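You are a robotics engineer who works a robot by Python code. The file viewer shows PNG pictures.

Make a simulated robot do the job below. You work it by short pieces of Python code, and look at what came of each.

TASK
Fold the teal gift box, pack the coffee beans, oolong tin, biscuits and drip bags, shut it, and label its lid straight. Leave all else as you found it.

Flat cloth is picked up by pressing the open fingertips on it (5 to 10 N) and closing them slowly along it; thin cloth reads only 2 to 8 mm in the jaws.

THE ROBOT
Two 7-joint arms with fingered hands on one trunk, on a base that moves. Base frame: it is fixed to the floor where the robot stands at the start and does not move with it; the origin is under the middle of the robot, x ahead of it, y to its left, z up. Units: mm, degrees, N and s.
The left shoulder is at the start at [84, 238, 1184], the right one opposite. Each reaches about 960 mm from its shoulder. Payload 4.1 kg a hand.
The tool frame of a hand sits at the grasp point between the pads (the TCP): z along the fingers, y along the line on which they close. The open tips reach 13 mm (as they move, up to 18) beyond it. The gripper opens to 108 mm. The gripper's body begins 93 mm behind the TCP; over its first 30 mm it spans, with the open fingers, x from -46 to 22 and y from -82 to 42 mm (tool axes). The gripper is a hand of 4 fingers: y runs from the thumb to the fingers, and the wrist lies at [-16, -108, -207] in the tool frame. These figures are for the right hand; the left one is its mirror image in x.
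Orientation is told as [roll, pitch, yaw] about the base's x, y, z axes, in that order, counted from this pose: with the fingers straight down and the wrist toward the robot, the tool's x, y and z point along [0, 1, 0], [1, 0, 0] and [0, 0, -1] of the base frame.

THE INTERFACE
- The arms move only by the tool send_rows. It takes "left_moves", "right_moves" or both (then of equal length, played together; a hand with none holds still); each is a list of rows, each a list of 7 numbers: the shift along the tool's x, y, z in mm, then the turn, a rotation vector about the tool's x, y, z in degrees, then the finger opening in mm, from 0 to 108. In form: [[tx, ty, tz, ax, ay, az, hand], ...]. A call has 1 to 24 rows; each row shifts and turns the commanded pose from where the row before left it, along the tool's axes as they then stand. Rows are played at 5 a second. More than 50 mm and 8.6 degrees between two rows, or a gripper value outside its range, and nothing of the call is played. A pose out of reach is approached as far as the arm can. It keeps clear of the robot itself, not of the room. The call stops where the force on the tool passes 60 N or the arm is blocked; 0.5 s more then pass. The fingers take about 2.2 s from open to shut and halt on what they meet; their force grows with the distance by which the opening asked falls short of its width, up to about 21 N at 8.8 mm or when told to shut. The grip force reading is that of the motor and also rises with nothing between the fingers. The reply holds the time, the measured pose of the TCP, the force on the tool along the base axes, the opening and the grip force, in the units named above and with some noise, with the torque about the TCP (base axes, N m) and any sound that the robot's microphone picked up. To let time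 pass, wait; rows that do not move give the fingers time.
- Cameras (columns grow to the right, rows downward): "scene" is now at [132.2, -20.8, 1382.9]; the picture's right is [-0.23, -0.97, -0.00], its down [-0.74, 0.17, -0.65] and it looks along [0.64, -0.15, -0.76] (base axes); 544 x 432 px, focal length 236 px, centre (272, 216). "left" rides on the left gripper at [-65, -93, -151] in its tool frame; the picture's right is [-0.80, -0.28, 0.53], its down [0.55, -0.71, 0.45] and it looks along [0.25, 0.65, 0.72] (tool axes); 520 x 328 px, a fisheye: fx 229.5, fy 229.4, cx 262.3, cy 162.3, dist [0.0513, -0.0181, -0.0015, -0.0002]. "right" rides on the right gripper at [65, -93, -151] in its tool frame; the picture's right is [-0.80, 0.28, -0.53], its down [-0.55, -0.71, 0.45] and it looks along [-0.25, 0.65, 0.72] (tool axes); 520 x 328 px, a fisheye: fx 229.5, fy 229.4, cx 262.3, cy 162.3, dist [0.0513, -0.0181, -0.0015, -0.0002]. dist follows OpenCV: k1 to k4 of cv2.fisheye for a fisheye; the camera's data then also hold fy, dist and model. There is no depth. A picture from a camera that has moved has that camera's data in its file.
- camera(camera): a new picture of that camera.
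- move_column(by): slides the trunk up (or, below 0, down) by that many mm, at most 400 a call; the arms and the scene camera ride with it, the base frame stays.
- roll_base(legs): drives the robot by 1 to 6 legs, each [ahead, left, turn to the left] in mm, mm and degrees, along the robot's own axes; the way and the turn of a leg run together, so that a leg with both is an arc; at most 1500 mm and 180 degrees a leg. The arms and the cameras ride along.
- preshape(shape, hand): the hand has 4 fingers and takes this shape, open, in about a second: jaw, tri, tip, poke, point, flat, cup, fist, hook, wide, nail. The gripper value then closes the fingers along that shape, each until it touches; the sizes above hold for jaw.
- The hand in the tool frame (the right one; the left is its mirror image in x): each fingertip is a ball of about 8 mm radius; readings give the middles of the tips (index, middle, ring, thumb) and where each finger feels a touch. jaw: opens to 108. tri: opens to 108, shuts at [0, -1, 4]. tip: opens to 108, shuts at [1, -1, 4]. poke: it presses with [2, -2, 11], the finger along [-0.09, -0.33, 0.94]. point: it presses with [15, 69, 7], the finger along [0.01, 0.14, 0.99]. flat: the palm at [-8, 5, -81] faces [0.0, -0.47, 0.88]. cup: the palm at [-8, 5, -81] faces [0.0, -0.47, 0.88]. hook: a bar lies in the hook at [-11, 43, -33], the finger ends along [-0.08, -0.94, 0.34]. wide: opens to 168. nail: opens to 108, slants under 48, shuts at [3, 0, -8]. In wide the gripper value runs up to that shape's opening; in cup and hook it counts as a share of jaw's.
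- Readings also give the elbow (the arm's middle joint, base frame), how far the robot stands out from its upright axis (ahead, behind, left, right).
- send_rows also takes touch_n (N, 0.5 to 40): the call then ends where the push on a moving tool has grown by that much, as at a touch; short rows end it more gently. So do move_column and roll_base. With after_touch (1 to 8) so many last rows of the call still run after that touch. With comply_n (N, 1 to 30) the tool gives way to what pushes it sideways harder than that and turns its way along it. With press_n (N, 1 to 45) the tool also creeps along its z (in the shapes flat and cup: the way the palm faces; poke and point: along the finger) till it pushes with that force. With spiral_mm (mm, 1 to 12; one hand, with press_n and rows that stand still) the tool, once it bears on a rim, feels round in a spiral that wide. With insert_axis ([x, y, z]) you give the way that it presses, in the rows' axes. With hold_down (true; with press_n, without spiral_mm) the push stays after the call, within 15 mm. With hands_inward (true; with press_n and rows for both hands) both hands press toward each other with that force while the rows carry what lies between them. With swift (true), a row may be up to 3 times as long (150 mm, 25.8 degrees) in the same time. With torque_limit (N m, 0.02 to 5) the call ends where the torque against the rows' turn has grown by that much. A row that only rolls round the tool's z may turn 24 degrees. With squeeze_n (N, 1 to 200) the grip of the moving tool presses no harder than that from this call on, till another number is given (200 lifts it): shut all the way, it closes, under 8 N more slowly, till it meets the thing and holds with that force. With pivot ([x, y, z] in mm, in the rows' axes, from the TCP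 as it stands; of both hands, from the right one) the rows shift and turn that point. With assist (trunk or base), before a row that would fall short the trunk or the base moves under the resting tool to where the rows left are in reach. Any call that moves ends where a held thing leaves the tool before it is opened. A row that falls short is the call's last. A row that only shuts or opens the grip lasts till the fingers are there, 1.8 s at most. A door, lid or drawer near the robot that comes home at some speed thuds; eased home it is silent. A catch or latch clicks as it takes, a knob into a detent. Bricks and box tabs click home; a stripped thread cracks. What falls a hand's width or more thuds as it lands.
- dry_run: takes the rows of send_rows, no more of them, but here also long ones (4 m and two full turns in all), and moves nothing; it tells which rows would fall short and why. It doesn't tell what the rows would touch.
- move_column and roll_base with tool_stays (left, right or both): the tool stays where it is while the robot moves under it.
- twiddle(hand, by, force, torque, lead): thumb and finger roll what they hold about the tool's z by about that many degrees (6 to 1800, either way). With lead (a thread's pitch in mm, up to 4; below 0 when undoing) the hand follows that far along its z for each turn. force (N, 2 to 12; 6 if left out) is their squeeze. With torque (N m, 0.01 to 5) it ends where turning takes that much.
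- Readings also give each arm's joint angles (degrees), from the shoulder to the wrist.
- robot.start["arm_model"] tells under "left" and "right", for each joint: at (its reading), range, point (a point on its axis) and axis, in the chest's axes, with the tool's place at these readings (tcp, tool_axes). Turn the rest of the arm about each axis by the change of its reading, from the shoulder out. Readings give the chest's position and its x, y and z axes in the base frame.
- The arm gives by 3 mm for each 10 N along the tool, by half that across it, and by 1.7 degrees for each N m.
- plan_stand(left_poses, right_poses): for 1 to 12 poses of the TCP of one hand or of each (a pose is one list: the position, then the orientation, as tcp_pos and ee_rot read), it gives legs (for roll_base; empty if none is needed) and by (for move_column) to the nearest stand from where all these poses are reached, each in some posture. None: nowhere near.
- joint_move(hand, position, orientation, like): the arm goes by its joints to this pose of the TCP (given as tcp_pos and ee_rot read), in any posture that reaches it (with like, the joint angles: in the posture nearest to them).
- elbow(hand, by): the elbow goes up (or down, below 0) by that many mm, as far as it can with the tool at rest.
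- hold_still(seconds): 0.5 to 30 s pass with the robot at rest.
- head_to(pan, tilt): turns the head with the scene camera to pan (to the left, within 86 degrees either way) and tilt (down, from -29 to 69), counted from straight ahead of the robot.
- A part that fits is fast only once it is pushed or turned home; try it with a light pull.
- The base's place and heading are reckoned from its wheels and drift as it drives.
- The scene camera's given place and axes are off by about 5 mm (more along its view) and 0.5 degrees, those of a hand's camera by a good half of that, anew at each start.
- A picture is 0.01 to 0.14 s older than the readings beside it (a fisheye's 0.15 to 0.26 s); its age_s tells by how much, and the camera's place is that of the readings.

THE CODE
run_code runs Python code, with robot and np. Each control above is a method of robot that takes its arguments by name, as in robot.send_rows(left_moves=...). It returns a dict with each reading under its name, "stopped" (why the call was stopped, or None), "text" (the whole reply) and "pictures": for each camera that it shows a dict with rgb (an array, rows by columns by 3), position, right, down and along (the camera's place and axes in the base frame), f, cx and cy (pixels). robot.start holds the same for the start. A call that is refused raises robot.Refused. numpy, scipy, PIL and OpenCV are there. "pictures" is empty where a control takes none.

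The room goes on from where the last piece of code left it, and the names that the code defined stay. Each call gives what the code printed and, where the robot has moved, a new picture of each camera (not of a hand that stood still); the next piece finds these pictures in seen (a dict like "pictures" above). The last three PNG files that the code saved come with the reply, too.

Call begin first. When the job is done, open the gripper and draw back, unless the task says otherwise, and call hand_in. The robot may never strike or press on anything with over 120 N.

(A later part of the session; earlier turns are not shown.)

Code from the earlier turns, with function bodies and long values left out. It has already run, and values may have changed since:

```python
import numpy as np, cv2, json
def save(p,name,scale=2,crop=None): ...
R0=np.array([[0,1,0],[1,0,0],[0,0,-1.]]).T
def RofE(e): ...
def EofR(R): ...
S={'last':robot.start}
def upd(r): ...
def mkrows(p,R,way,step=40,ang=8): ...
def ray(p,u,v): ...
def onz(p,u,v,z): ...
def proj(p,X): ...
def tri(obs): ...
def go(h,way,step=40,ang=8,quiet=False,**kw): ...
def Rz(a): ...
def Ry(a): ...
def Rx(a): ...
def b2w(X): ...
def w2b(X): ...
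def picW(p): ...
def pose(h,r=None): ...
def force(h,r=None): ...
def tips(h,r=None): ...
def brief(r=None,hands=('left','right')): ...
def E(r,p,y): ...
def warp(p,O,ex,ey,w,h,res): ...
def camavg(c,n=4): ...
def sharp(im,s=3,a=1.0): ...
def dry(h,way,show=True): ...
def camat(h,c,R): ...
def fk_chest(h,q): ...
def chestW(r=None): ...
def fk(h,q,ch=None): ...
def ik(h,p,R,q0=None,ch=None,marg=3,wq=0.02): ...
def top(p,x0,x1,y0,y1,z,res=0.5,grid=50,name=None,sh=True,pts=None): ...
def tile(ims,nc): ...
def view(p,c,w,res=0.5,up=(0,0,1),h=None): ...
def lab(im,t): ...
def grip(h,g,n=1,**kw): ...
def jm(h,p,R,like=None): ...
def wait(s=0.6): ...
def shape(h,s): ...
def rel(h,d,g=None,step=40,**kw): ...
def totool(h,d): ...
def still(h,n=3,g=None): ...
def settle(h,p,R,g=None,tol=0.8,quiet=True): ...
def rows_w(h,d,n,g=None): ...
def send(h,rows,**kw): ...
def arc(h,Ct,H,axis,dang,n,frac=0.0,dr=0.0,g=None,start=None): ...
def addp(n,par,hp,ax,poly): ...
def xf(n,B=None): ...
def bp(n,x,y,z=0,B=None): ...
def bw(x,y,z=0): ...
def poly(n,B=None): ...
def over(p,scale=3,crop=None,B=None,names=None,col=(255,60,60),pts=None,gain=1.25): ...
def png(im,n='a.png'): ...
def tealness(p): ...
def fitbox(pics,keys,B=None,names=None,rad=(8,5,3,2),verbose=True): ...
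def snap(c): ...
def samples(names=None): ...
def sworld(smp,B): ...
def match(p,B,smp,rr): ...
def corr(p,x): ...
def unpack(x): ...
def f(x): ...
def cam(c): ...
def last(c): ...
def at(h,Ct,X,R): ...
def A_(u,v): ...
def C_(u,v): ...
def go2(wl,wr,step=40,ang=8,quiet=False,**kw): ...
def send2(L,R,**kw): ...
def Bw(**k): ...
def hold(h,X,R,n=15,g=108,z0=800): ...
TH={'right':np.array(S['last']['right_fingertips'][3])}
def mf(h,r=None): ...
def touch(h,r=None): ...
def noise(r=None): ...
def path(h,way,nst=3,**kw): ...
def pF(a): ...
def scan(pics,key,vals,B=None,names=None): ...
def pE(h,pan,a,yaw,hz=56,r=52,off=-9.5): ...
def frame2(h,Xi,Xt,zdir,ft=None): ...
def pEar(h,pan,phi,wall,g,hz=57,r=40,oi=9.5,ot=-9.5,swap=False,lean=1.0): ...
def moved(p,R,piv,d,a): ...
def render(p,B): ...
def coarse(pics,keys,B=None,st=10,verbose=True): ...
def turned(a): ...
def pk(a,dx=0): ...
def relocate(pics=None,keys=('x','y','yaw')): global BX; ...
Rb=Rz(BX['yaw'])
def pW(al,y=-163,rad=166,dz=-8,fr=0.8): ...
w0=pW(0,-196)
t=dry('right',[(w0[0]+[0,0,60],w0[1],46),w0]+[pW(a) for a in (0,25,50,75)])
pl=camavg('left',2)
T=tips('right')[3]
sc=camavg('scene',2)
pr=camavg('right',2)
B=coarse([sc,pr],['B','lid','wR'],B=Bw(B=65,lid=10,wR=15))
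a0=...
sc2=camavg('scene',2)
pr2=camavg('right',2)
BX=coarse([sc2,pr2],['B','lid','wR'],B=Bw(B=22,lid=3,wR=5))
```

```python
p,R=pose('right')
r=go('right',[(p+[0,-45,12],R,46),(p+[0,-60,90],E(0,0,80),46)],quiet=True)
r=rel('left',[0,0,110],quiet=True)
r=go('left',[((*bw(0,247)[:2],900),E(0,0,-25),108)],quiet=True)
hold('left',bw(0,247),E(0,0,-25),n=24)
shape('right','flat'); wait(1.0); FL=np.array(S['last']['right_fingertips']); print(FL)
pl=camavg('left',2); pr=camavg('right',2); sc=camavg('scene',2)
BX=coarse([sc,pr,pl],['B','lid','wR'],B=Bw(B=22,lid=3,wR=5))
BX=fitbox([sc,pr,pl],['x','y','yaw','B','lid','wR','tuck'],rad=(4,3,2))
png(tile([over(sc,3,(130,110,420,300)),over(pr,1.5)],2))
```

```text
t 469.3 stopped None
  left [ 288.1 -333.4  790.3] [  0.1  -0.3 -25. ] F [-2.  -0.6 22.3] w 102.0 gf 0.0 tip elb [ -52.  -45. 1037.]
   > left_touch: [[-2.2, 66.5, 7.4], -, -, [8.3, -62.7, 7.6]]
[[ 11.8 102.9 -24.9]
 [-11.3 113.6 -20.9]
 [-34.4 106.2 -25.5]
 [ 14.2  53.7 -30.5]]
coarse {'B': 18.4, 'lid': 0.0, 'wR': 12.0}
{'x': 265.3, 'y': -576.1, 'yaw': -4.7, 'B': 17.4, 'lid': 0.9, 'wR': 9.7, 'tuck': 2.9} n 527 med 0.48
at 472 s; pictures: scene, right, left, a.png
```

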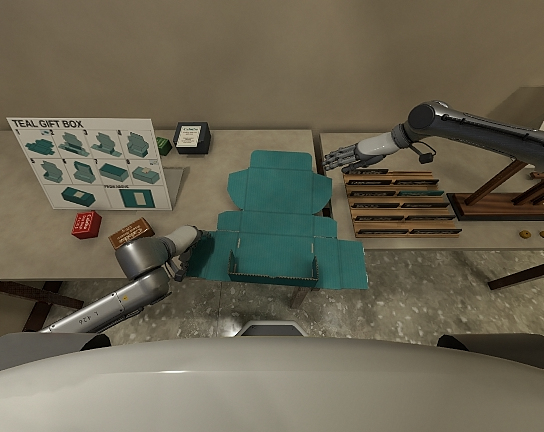

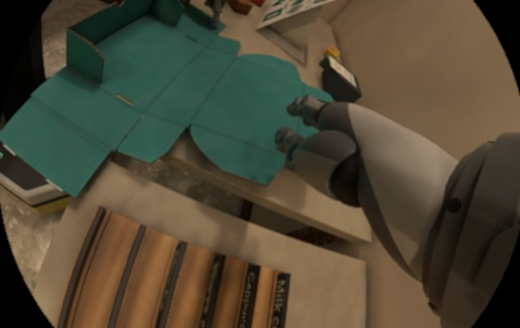

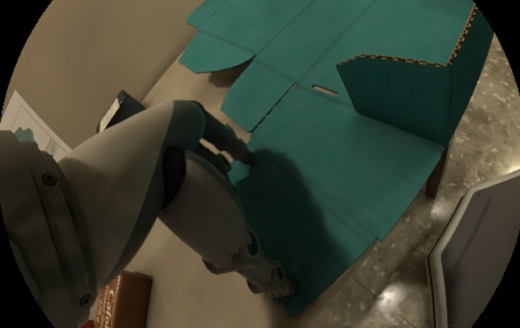

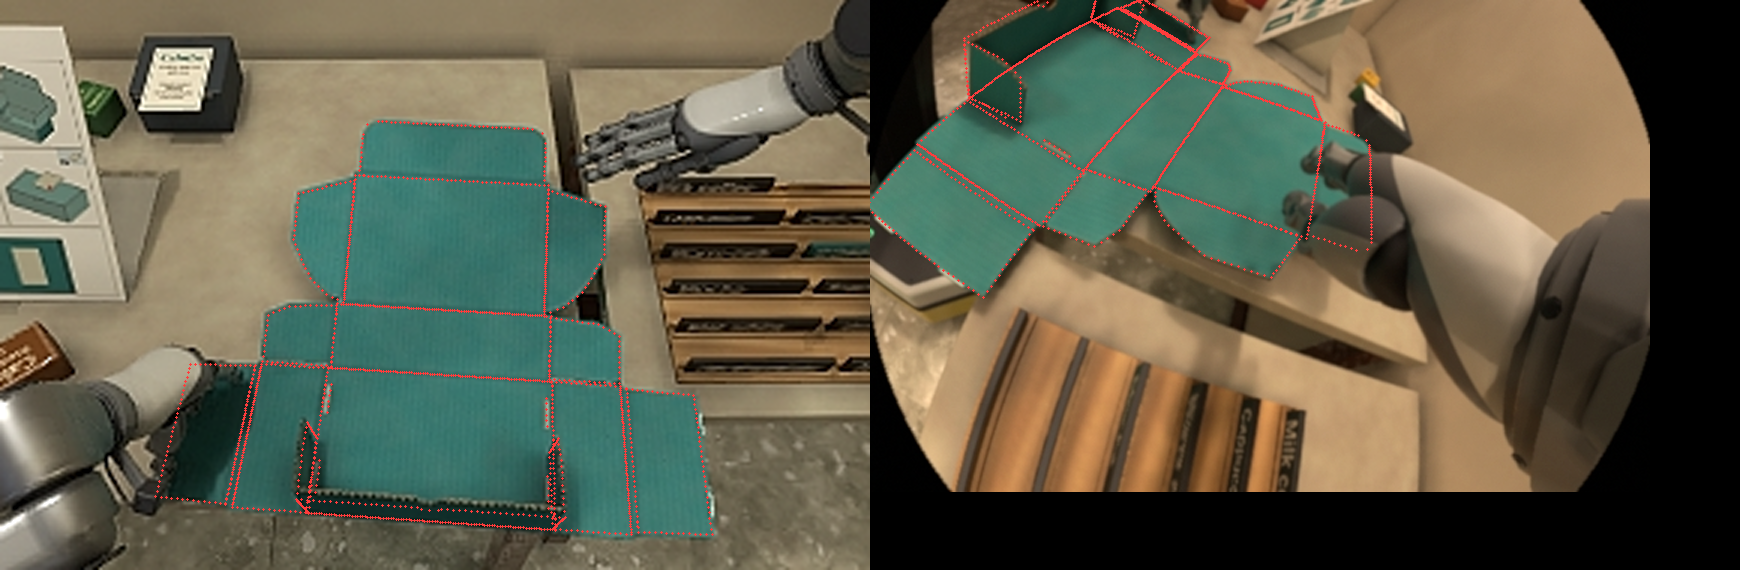

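```python
Rb=Rz(BX['yaw']); Rfl=Rb@E(0,-8,86)
def pL(al,rad=259,y=-76,dz=-10):
    X=bw(81,y,0)+Rb@Ry(-al)@np.array([rad,0,dz]); return at('right',FL[0],X,Rfl),Rfl,108
w0=pL(18,y=-150,dz=-32)
t=dry('right',[(w0[0]+[0,0,60],Rfl,108),w0,pL(18,dz=-32),pL(45),pL(90),pL(115,200),pL(145,160)])
assert 'every row' in t
r=go('right',[(w0[0]+[0,-10,70],Rfl,108),(w0[0]+[0,0,10],Rfl,108)]); settle('right',*w0)
r=path('right',[pL(18,dz=-32)]); print(mf('right'),touch('right'))
a0=16
for a in (40,64,92):
    r=path('right',[pL(x) for x in np.arange(a0+4,a+1,4)]); a0=a; print(a,mf('right'),touch('right'),mf('left'))
    if touch('right') is None: break
pl=camavg('left',2); pr=camavg('right',2); sc=camavg('scene',2)
B=coarse([sc,pr,pl],['B','lid','yaw'],B=Bw(B=a0-6,lid=8))
png(tile([over(sc,3,(130,110,420,330),B=B),over(pr,1.5,B=B)],2))
```

```text
every row is in reach
right fingertips at the last pose, as now bent (base frame): [[413.0, -545.0, 884.0], [433.0, -529.0, 880.0], [458.0, -534.0, 884.0], [420.0, -595.0, 881.0]]
t 475.2 stopped None
  right [ 582.5 -852.3  800.4] [ 0.3 -7.7 81.5] F [-0.4  0.4  0.6] w 103.7 gf 0.1 flat elb [ 271. -961. 1144.]
   > left_touch: [[-2.3, 64.3, 9.3], -, -, [6.2, -69.1, 7.1]]
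[-0.1  0.3 -0.3] None
40 [ 0.2 -0.2 -0.3] right_touch: [[19.0, 75.7, -64.0], -, -, -] [ 0.7  0.2 23.9]
64 [ 0.7 -0.5 -0.5] right_touch: [[20.8, 80.6, -49.5], -, -, -] [ 0.4  0.4 23.9]
92 [ 0.9 -0.2 -0.2] right_touch: [[21.0, 88.7, -42.6], -, -, -] [ 0.   0.9 25.2]
coarse {'B': 86.1, 'lid': 8.6, 'yaw': -4.7}
at 493 s; pictures: scene, right, a.png
```

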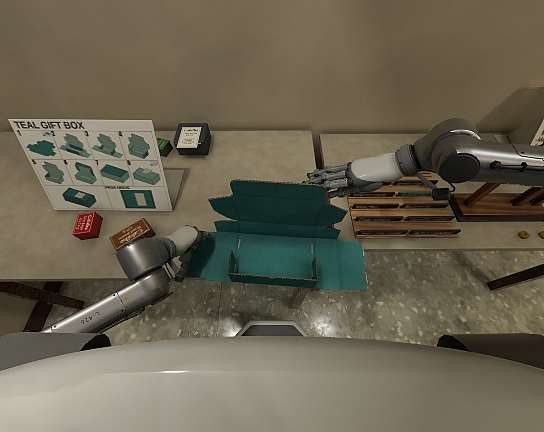

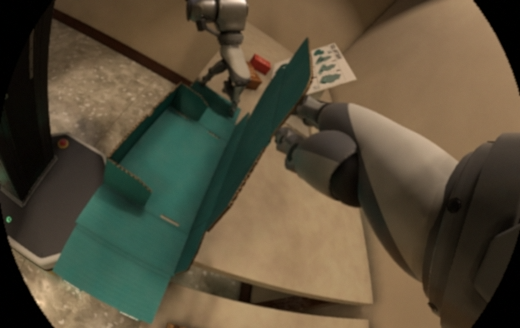

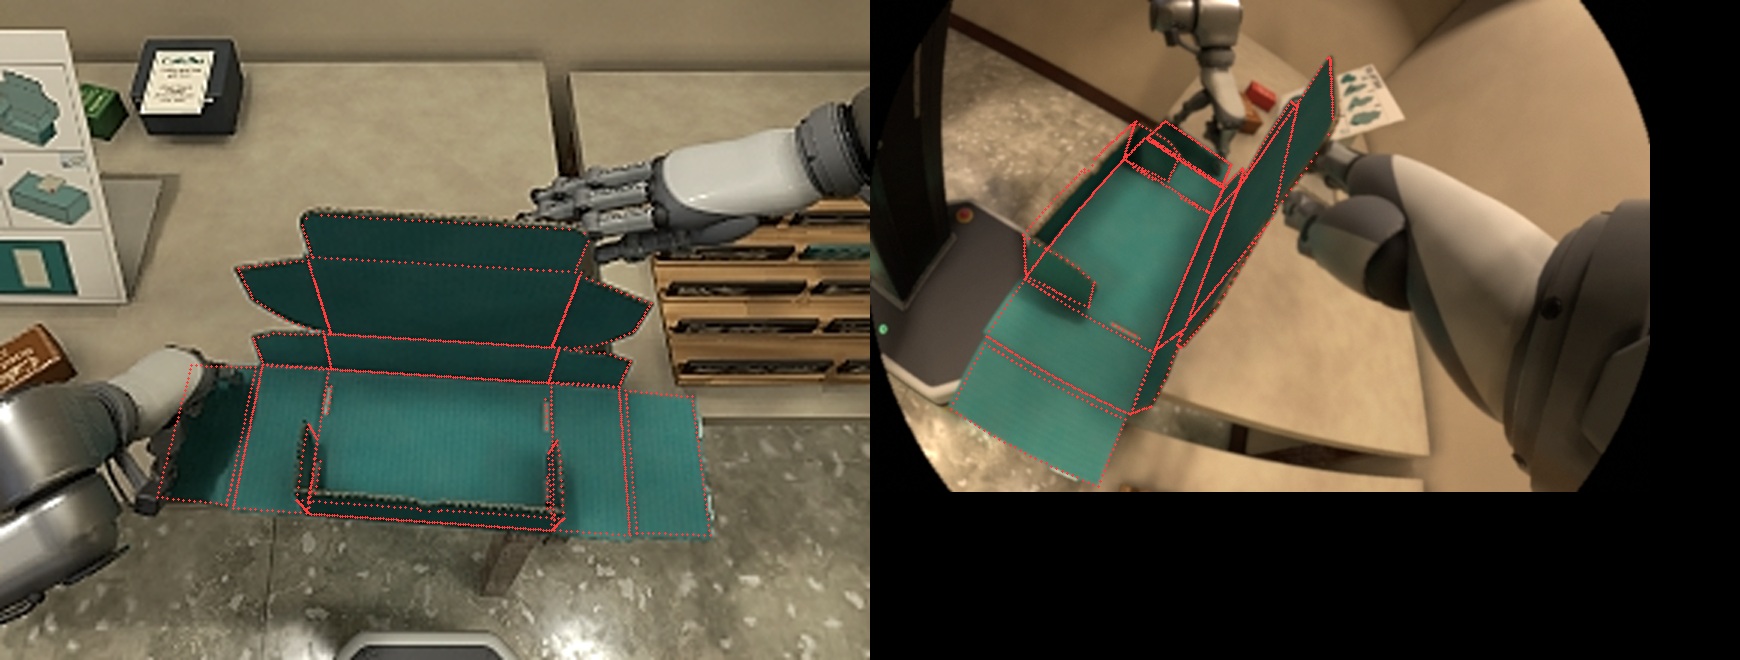

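```python
Rfl=Rb@E(0,-2,93)
t=dry('right',[pL(92),pL(110,230),pL(125,190),pL(140,150),pL(146,100),pL(150,68)])
way=[pL(92)]+[pL(a,rd) for a,rd in zip(np.linspace(96,140,12),np.linspace(255,150,12))]
r=path('right',way[:7]); print(mf('right'),touch('right'),mf('left'))
r=path('right',way[7:]); print(mf('right'),touch('right'),mf('left'))
pl=camavg('left',2); pr=camavg('right',2); sc=camavg('scene',2)
B=coarse([sc,pr,pl],['B','lid','yaw'],B=Bw(B=135,lid=8))
B=fitbox([sc,pr,pl],['x','y','yaw','B','lid'],B=B,rad=(4,3,2))
png(tile([over(sc,3,(130,150,420,370),B=B),over(pr,1.5,B=B),over(pl,1.5,B=B)],2))
```

```text
every row is in reach
right fingertips at the last pose, as now bent (base frame): [[484.0, -527.0, 825.0], [503.0, -509.0, 821.0], [528.0, -510.0, 826.0], [497.0, -575.0, 828.0]]
[ 0.6 -0.3  0.6] right_touch: [[17.4, 103.1, -23.0], -, -, -] [ 0.1  1.  24.9]
[0.  0.1 1.9] right_touch: [[15.8, 104.7, -21.6], -, -, [19.2, 54.8, -20.7]] [-0.3  0.8 25.4]
coarse {'B': 136.2, 'lid': 6.7, 'yaw': -4.8}
{'x': 264.8, 'y': -573.4, 'yaw': -5.1, 'B': 134.8, 'lid': 8.2} n 377 med 0.47
at 502 s; pictures: scene, right, a.png
```

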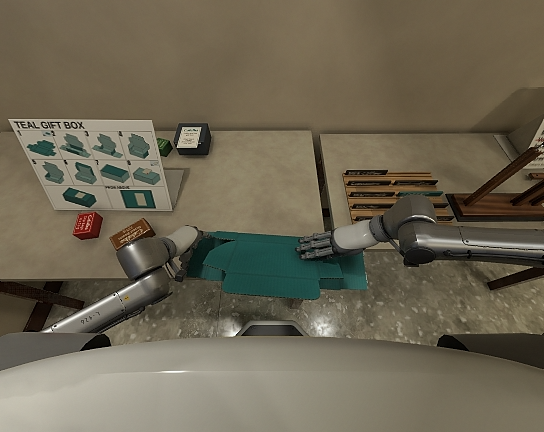

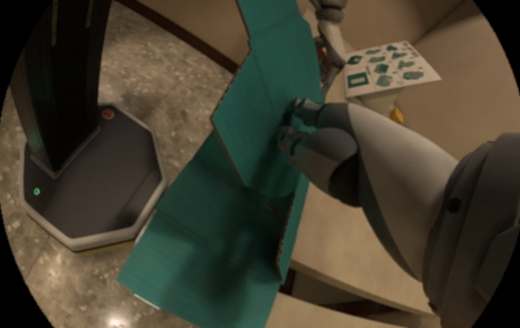

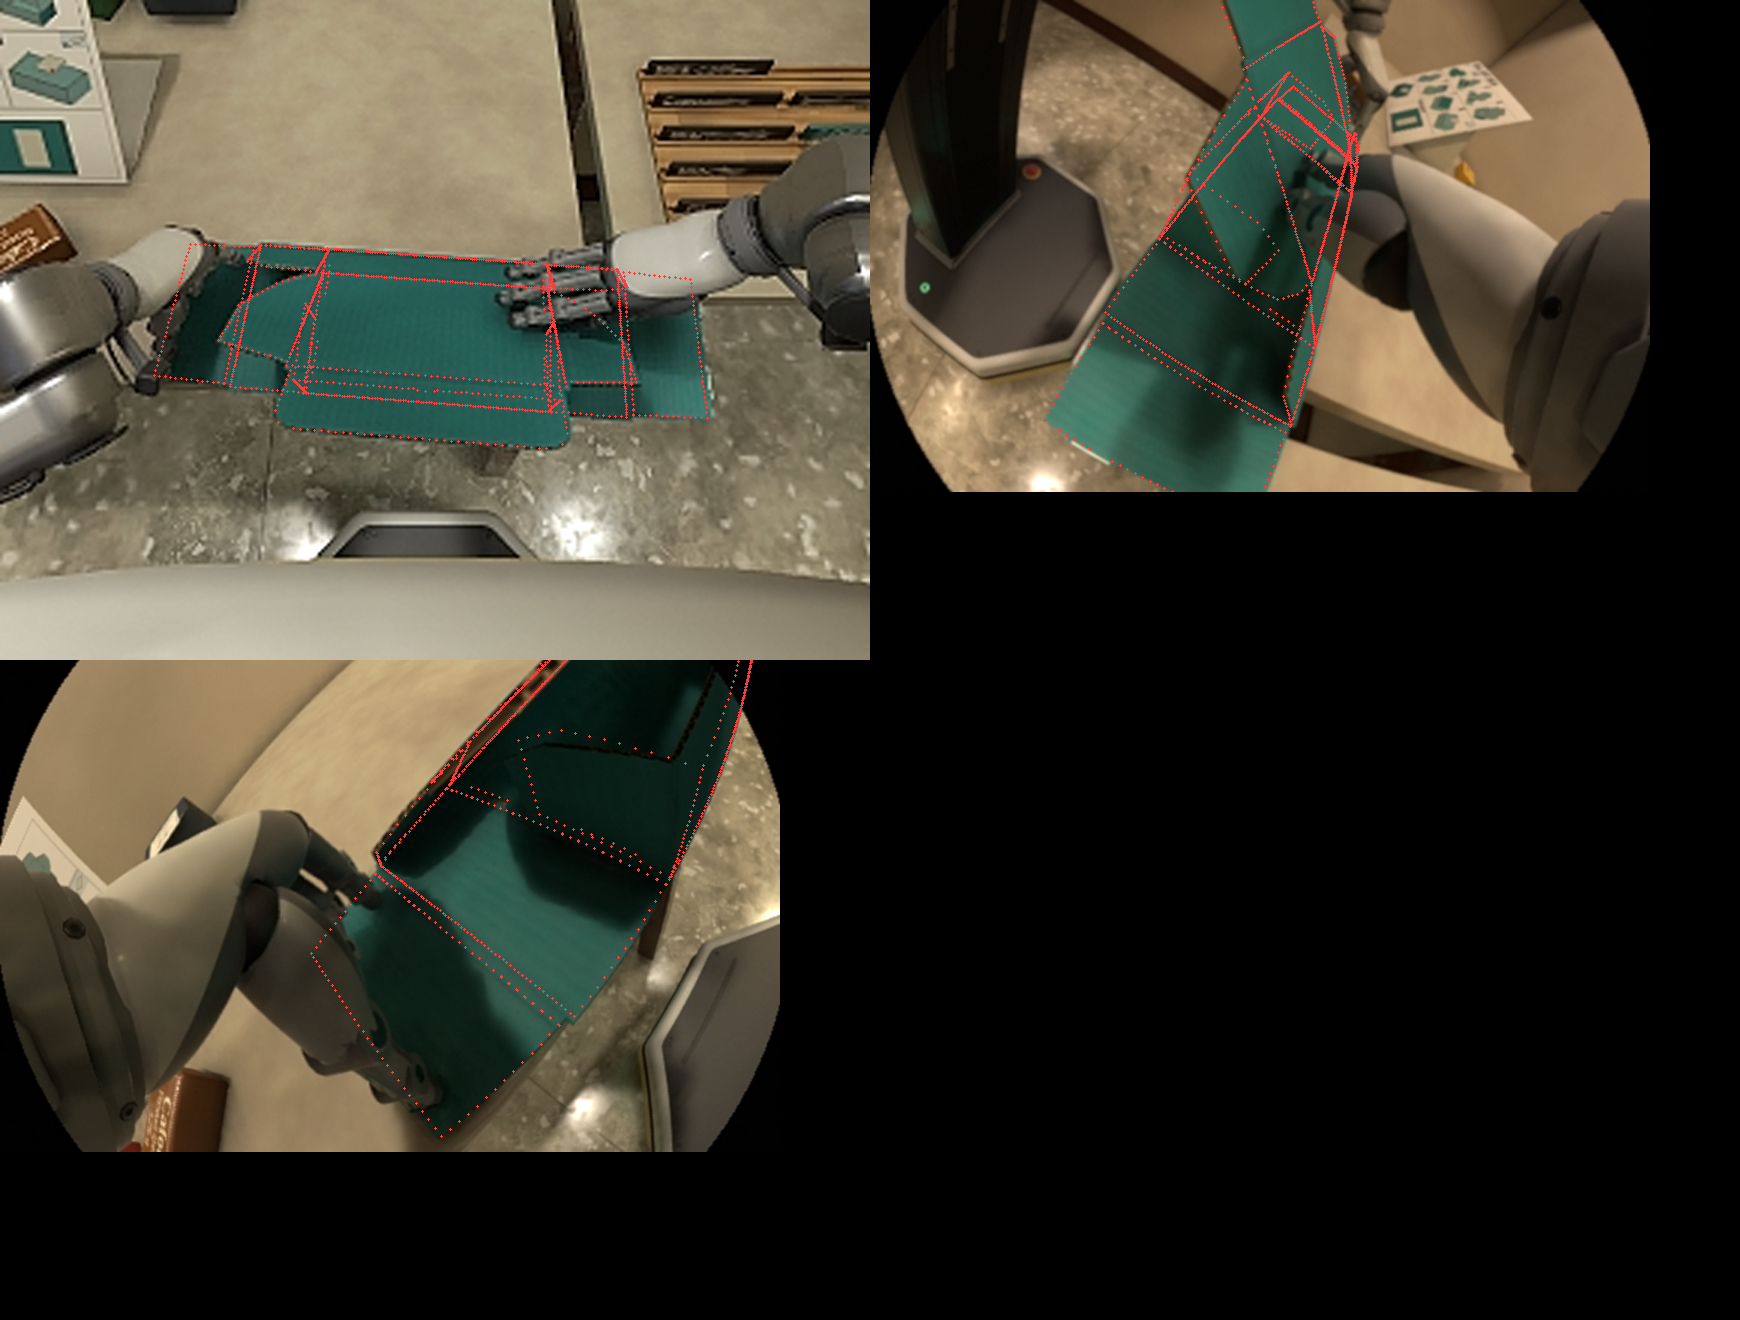

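```python
r=path('right',[pL(141,125),pL(143,100),pL(145,85),pL(149,78)],step=6); print(mf('right'),touch('right'),mf('left'))
pl=camavg('left',2); pr=camavg('right',2); sc=camavg('scene',2)
B=coarse([sc,pr,pl],['B','lid'],B={**B,'B':148,'lid':0})
way=[pL(a,rd) for a,rd in zip(np.linspace(146,104,11),np.linspace(85,150,11))]
r=path('right',way); print(mf('right'),touch('right'))
r=path('right',[pL(a,150) for a in (98,92,86,80)]); print(mf('right'),touch('right'))
r=path('right',[pL(78,150,y=-230)],step=20); print(mf('right'),touch('right'))
pl2=camavg('left',2); pr2=camavg('right',2); sc2=camavg('scene',2)
BX=coarse([sc2,pr2,pl2],['B','lid'],B=Bw(B=100,lid=0))
BX=fitbox([sc2,pr2,pl2],['x','y','yaw','B','lid','wR','wL','tuck'],rad=(4,3,2))
png(tile([over(pr,1.5,B=B),over(pl,1.5,B=B),over(pr2,1.5),over(pl2,1.5)],2))
```

```text
[ 1.2 -4.5 14.5] right_touch: [[16.7, 104.5, -24.3], -, -, [18.9, 54.5, -20.6]] [ 1.   1.  24.7]
coarse {'B': 143.1, 'lid': 5.7}
[-0.2  0.   0.2] None
[ 0.2  0.2 -0.4] None
[-0.1 -0.7  0.3] None
coarse {'B': 114.6, 'lid': 7.7}
{'x': 261.9, 'y': -573.5, 'yaw': -5.5, 'B': 114.3, 'lid': -0.2, 'wR': 23.9, 'wL': 5.4, 'tuck': 2.9} n 663 med 0.44
at 519 s; pictures: scene, right, a.png
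```

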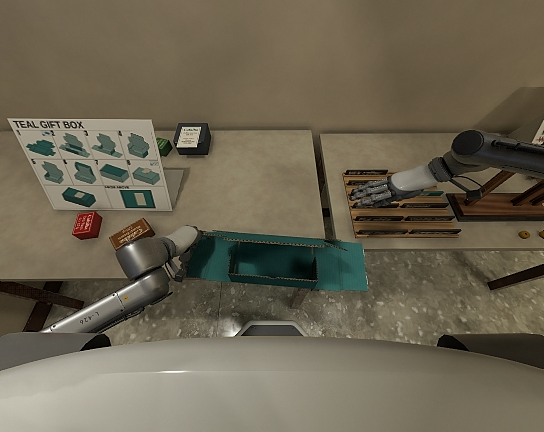

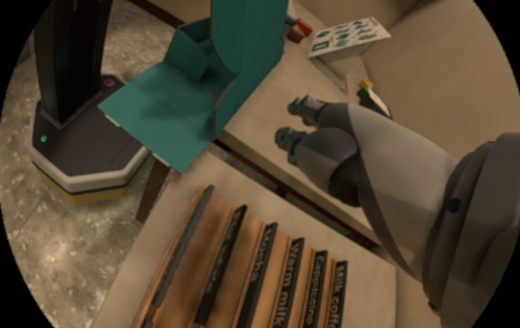

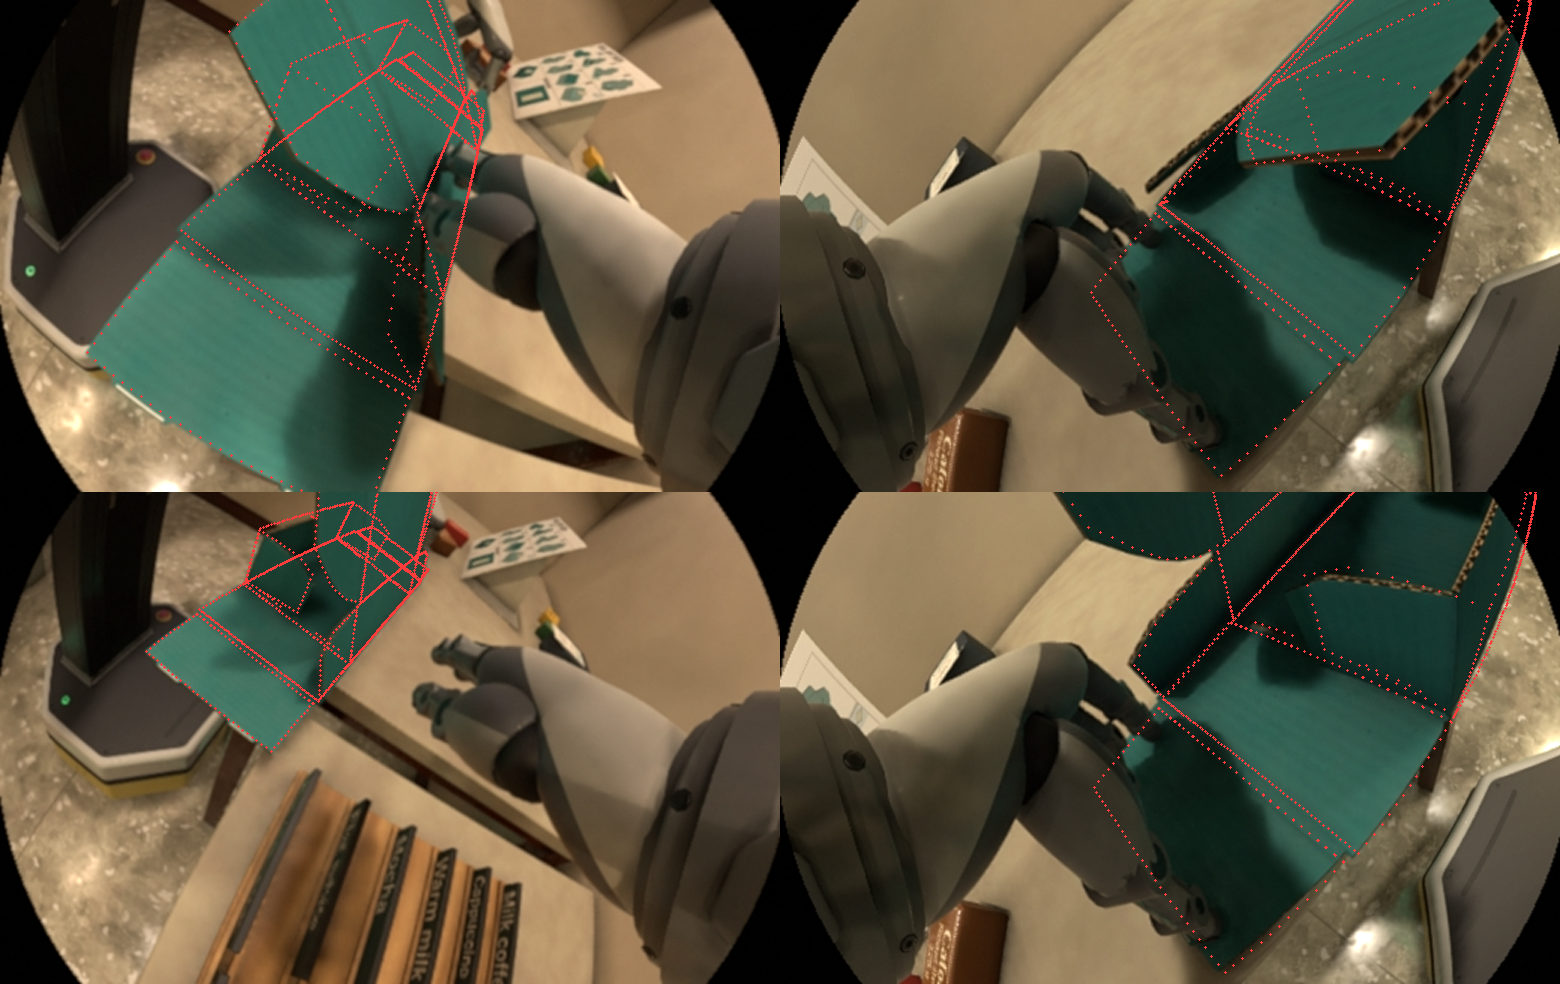

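```python
r=go('right',[((400,-850,980),E(0,0,85),108)],quiet=True)
r=rel('left',[0,0,115],quiet=True); shape('left','jaw'); shape('right','point')
Rb=Rz(BX['yaw']); Rl=Rb@R0
way=[(bw(-105,200,125),Rb@E(0,0,-15),108),(bw(-115,15,115),Rl,108),(bw(-60,15,112),Rl,108),(bw(2,15,108),Rl,108),(bw(4,15,20),Rl,108)]
t=dry('left',way); assert 'every row' in t
r=go('left',way[:2]); r=path('left',way[2:4],step=8); print(mf('left'),touch('left'))
pr=camavg('right',2); sc=camavg('scene',2)
B=coarse([sc,pr],['B','x','y','yaw'],B=Bw(B=90,lid=0))
png(tile([over(sc,3,(130,130,420,330),B=B),over(pr,1.5,B=B)],2))
```

```text
left hand would fall short: row 1, 2, 3, 4 (row 1: joint 3, 4 at its end (1 is at the shoulder); short by 47.0 mm and 1.0 degrees; another posture of the arm reaches the last pose; with assist the robot looks for a place from which the rows are in reach)
left fingertips at the last pose, as now bent (base frame): [[495.0, -433.0, 796.0], [491.0, -416.0, 795.0], [487.0, -398.0, 800.0], [372.0, -447.0, 797.0]]
Traceback (most recent call last):
  File "code56", line 6, in <module>
    t=dry('left',way); assert 'every row' in t
                              ^^^^^^^^^^^^^^^^
AssertionError
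at 525 s; pictures: scene, right, left
```

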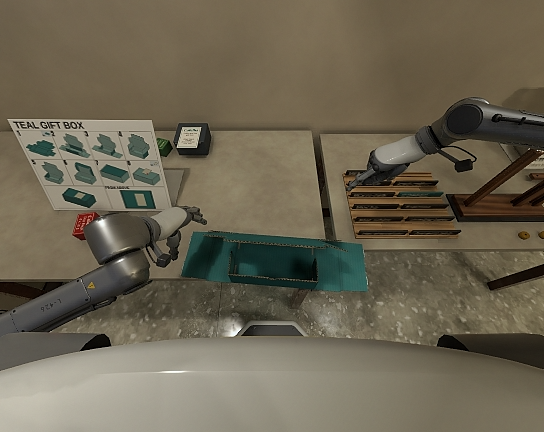

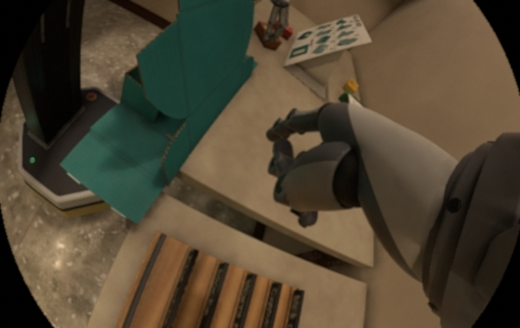

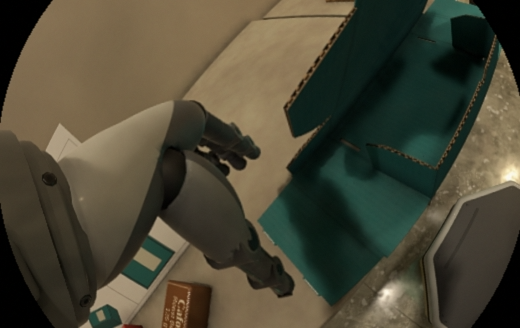

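```python
r=go('right',[((420,-920,980),E(0,0,85),108)],quiet=True)
r=upd(robot.roll_base(legs=[[-150,0,0]])); brief()
relocate()
Rb=Rz(BX['yaw']); Rl=Rb@R0
way=[(bw(-115,200,125),Rb@E(0,0,-15),108),(bw(-115,15,115),Rl,108),(bw(-60,15,112),Rl,108),(bw(2,15,108),Rl,108),(bw(4,15,20),Rl,108)]
t=dry('left',way); assert 'every row' in t
r=go('left',way[:2]); r=path('left',way[2:4],step=8); print(mf('left'),touch('left'))
pr=camavg('right',2); sc=camavg('scene',2)
B=coarse([sc,pr],['B','x','y','yaw'],B=Bw(B=90,lid=0))
png(tile([over(sc,3,(130,100,420,300),B=B),over(pr,1.5,B=B)],2))
```

```text
t 528.5 stopped None
  left [ 137.7 -334.3  896.2] [  0.    0.1 -24.9] F [-0.2 -0.  -0.6] w 104.5 gf 0.2 jaw elb [-168.  -13. 1068.]
  right [ 266.6 -919.4  982. ] [ 0.1  0.  84.8] F [-0.2  0.2  0.1] w 103.5 gf 0.1 point elb [  -35. -1146.  1300.]
coarse {'x': 260.6, 'y': -573.9, 'yaw': -5.6}
{'x': 260.4, 'y': -573.4, 'yaw': -5.3} n 524 med 0.64
frame {'th': 18.988314369945137, 'o': array([-1.77, -2.4 ,  0.  ])}
every row is in reach
left fingertips at the last pose, as now bent (base frame): [[495.0, -438.0, 797.0], [491.0, -420.0, 796.0], [487.0, -403.0, 801.0], [372.0, -452.0, 799.0]]
t 531.0 stopped None
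  left [ 148.4 -550.5  897.3] [ 0.   0.2 -5.8] F [-0.9 -0.7 -0.2] w 104.5 gf 0.0 jaw elb [ -68. -247.  941.]
[ 0.1 -0.1 -0.2] None
coarse {'B': 94.0, 'x': 270.8, 'y': -573.0, 'yaw': -8.4}
at 535 s; pictures: scene, right, left, a.png
```

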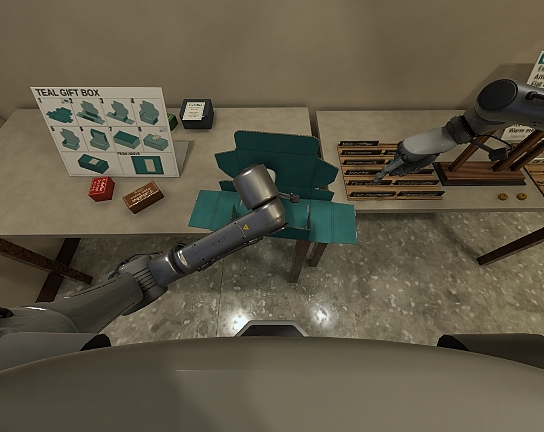

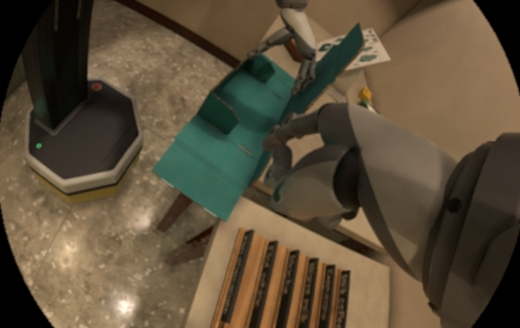

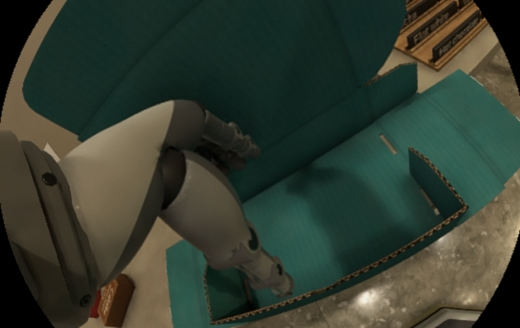

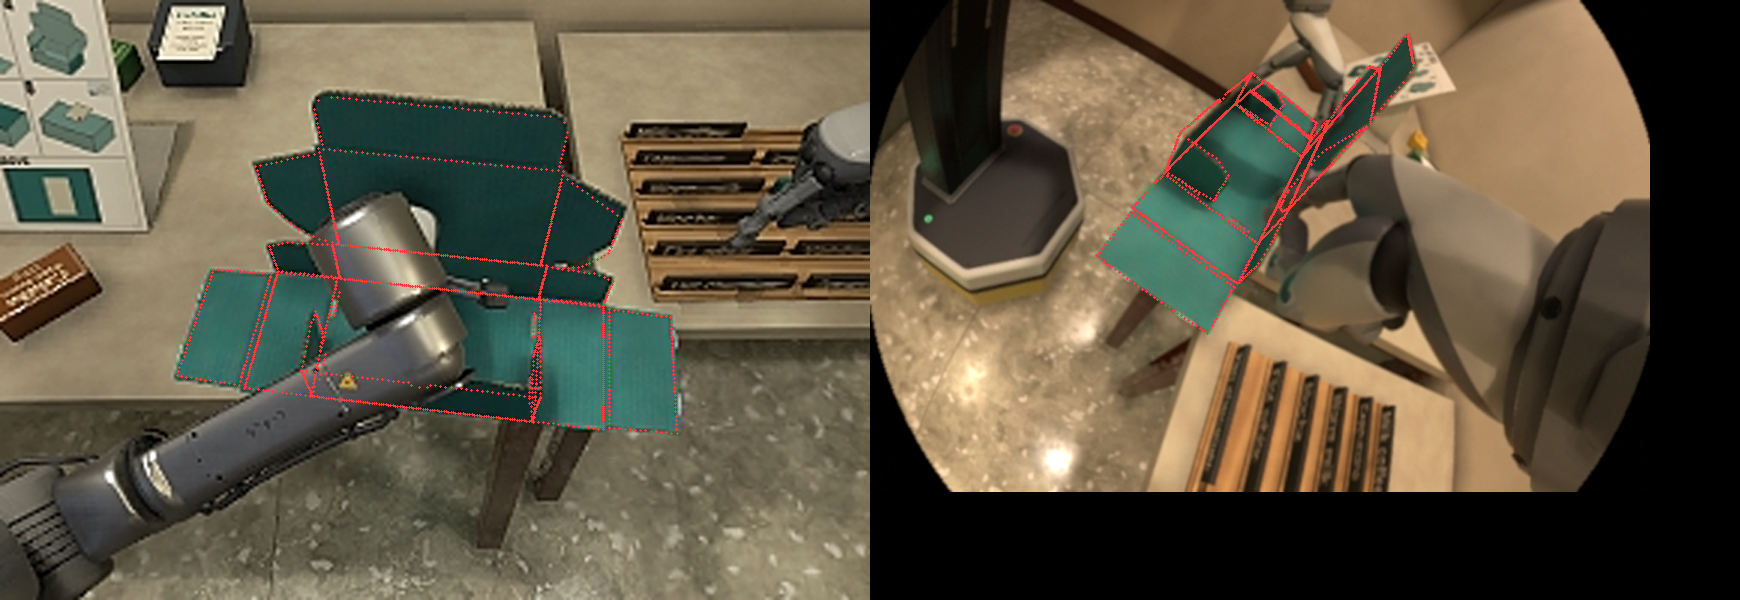

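```python
BX=fitbox([sc,pr,camavg('left',2)],['x','y','yaw','B','lid'],B=B,rad=(4,3,2))
Rb=Rz(BX['yaw']); Rl=Rb@R0
r=path('left',[(bw(-4,15,100),Rl,108)]); settle('left',bw(-4,15,95),Rl)
r=path('left',[(bw(-4,15,18),Rl,108)],step=8); print(mf('left'),touch('left'))
r=send('left',still('left',7),press_n=14,hold_down=True); brief(hands=('left',))
PT={'right':np.array(S['last']['right_fingertips'][0])}; print(PT)
Rp=Rb@E(0,-35,75)
def pLid(b,off=10,xf_=335,y=-85): return at('right',PT['right'],bp('lid',xf_,y,off,Bw(B=b)),Rp),Rp,108
way=[(pLid(94,60)[0]+[0,-110,0],Rp,108),pLid(94,50),pLid(94,14),pLid(72)]
t=dry('right',way); print([w_[0].round(0) for w_ in way], pose('right')[0])
```

```text
{'x': 270.1, 'y': -572.2, 'yaw': -8.2, 'B': 92.9, 'lid': 1.1} n 497 med 0.5
[-22.7   2.7  51.2] left_touch: [-, [14.1, 63.6, 12.5], -, [13.3, -98.8, -14.9]]
t 542.4 stopped None
  left [ 269.4 -556.4  836.5] [-0.2  0.  -8.4] F [ 0.2 -0.5  0.9] w 102.6 gf 0.0 jaw elb [ -19. -250.  962.]
{'right': array([14.9, 67.3,  0.5])}
every row is in reach
right fingertips at the last pose, as now bent (base frame): [[600.0, -511.0, 1026.0], [619.0, -609.0, 1033.0], [635.0, -617.0, 1037.0], [601.0, -556.0, 1031.0]]
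[array([ 250., -823.,  991.]), array([ 260., -715.,  992.]), array([ 296., -720.,  995.]), array([ 395., -734.,  989.])] [ 265.44 -919.18  982.1 ]
at 542 s; pictures: scene, left
```

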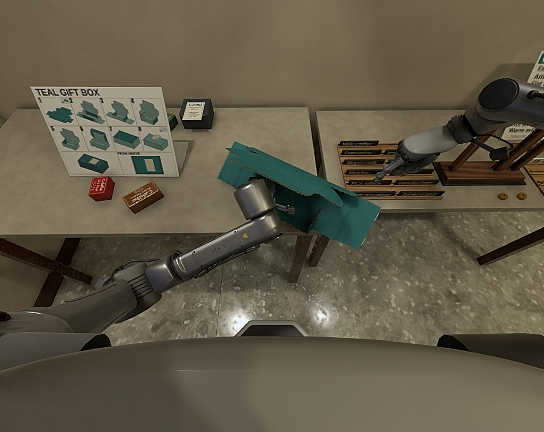

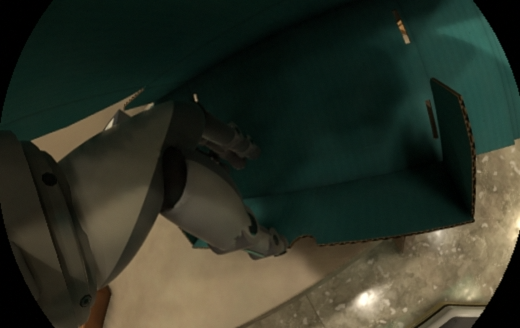

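```python
print(S['last']['text'])
pl=camavg('left',2); pr=camavg('right',2); sc=camavg('scene',2)
save(sc,'a.png',5,(180,110,420,280)); png(tile([cv2.resize(np.clip(p_['rgb']*1.5,0,255).astype(np.uint8),None,fx=2,fy=2,interpolation=cv2.INTER_CUBIC) for p_ in (pl,pr)],1),'b.png')
```

```text
time: 542.4
left_tcp_pos: [434.0, -440.9, 836.5]
left_ee_rot: [-0.2, 0.0, 10.6]
left_contact_force: [0.4, -0.4, 0.9]
left_mean force: [-10.34, -4.52, 25.28]
left_still pressing with: 14
left_ft_torque: [0.03, 0.0, -0.01]
left_gripper_width: 102.6
left_grip_force: 0.0
left_shape: jaw
left_fingertips: [[-8.2, 62.2, 3.8], [9.4, 61.9, 3.6], [28.4, 61.8, -0.2], [2.5, -34.9, 5.7]]
left_joint angles: [22.7, 16.3, -56.0, 107.4, -3.4, -84.2, 58.3]
left_elbow: [62.0, -244.8, 961.9]
right_tcp_pos: [548.3, -785.2, 982.1]
right_ee_rot: [-0.1, -0.1, 103.5]
right_contact_force: [0.4, -1.1, -0.4]
right_mean force: [0.03, -0.08, -0.04]
right_ft_torque: [0.0, 0.0, 0.0]
right_gripper_width: 103.5
right_grip_force: 0.1
right_shape: point
right_fingertips: [[14.9, 67.3, 0.5], [-11.1, -8.3, -61.0], [-27.4, -11.0, -68.6], [10.9, 34.2, -30.3]]
right_joint angles: [52.2, 80.9, -62.3, 107.4, 118.9, -55.1, -61.6]
right_elbow: [336.1, -1097.1, 1298.0]
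left joints allow a turn about the tool's z of: [260.0, -60.0]
trunk travel left (down, up): [-805.0, 135.0]
robot x, y, heading: [-74.7, -615.8, 17.4]
stands out: [622.0, 289.0, 379.0, 661.0]
chest position: [-71.0, -615.7, 1298.1]
chest axes: [[0.9539, 0.3, -0.0026], [-0.3, 0.9539, 0.0017], [0.003, -0.0008, 1.0]]
head pan, tilt: [0.0, 60.0]
at 543 s; pictures: a.png, b.png
```

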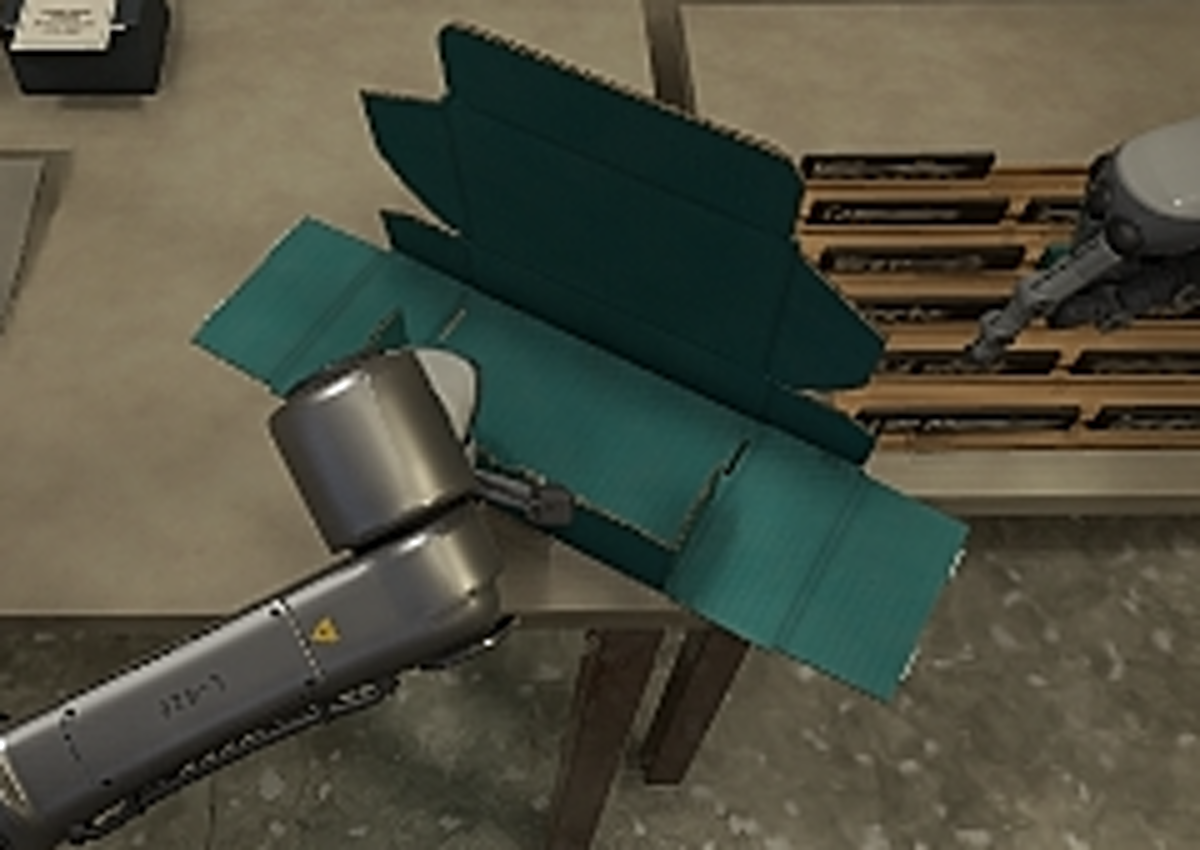

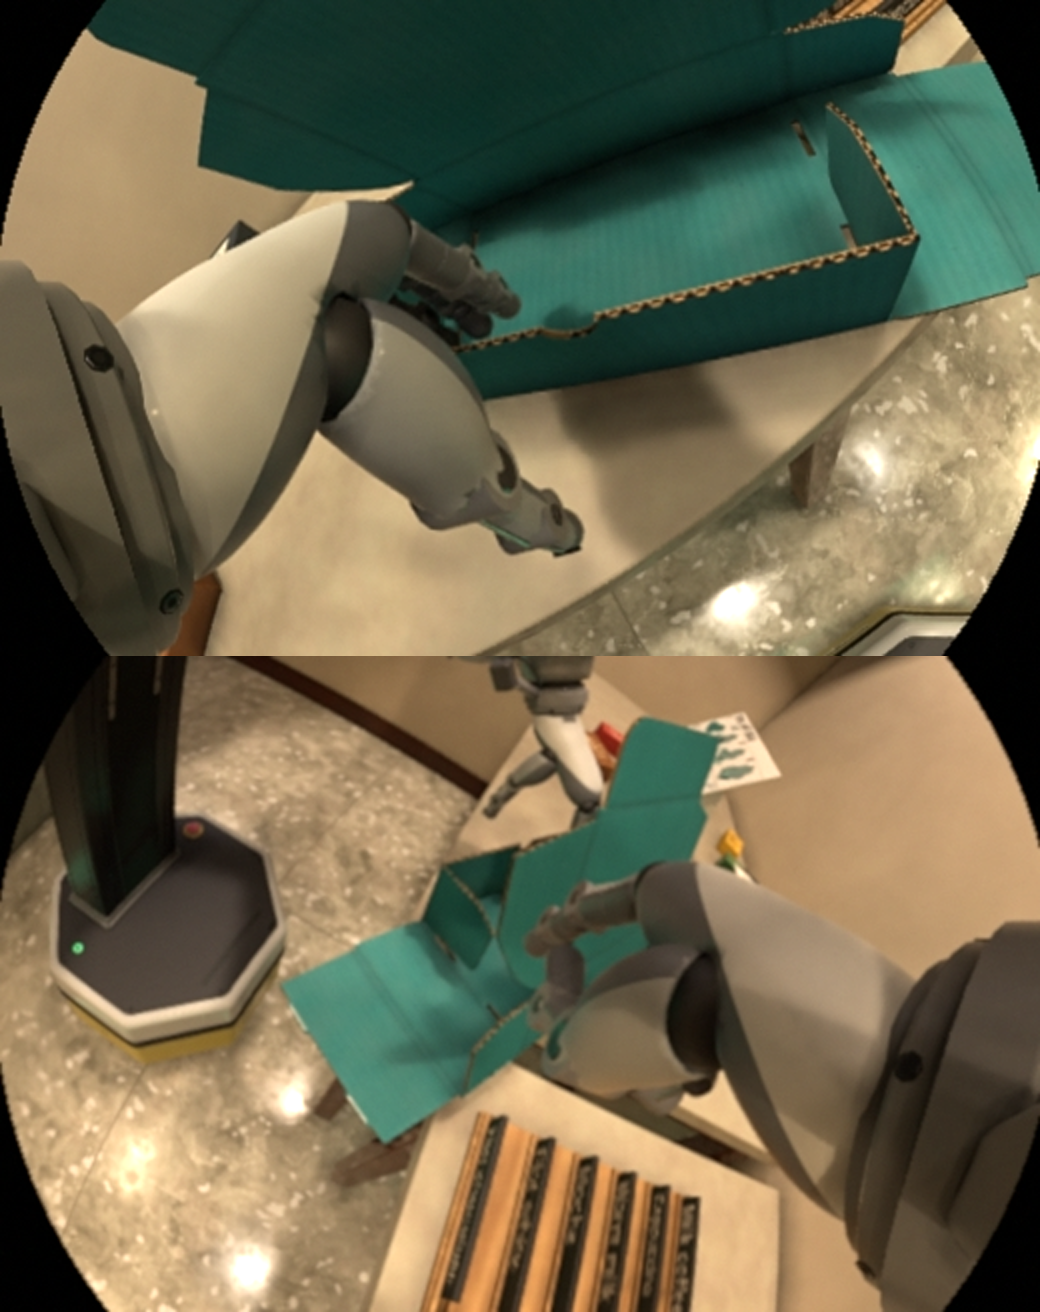

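```python
B=coarse([sc,pr,pl],['x','y','yaw','B'],B=Bw(x=355,y=-610,yaw=-30,B=100,lid=0),st=15)
B=coarse([sc,pr,pl],['x','y','yaw','B','F'],B=B,st=6)
BX=fitbox([sc,pr,pl],['x','y','yaw','B','lid','F','wR','wL'],B=B,rad=(4,3,2))
print(tips('left'),[ (Rz(-BX['yaw'])@(t_-bw(0,0))).round(0) for t_ in tips('left')])
png(tile([over(sc,3,(150,100,420,300)),over(pr,1.5),over(pl,1.5)],2))
```

```text
coarse {'x': 349.3, 'y': -644.5, 'yaw': -33.0, 'B': 113.0}
coarse {'x': 349.4, 'y': -644.4, 'yaw': -32.9, 'B': 113.0, 'F': 80.8}
{'x': 350.3, 'y': -643.0, 'yaw': -32.7, 'B': 114.3, 'lid': -2.4, 'F': 80.7, 'wR': 29.9, 'wL': 0.4} n 392 med 0.46
[[ 329.72 -573.63  832.73]
 [ 331.99 -556.17  832.87]
 [ 334.66 -537.35  836.6 ]
 [ 235.22 -548.88  830.79]] [array([-55.,  47.,  51.]), array([-62.,  63.,  51.]), array([-70.,  80.,  55.]), array([-148.,   17.,   49.])]
at 543 s; pictures: a.png
```

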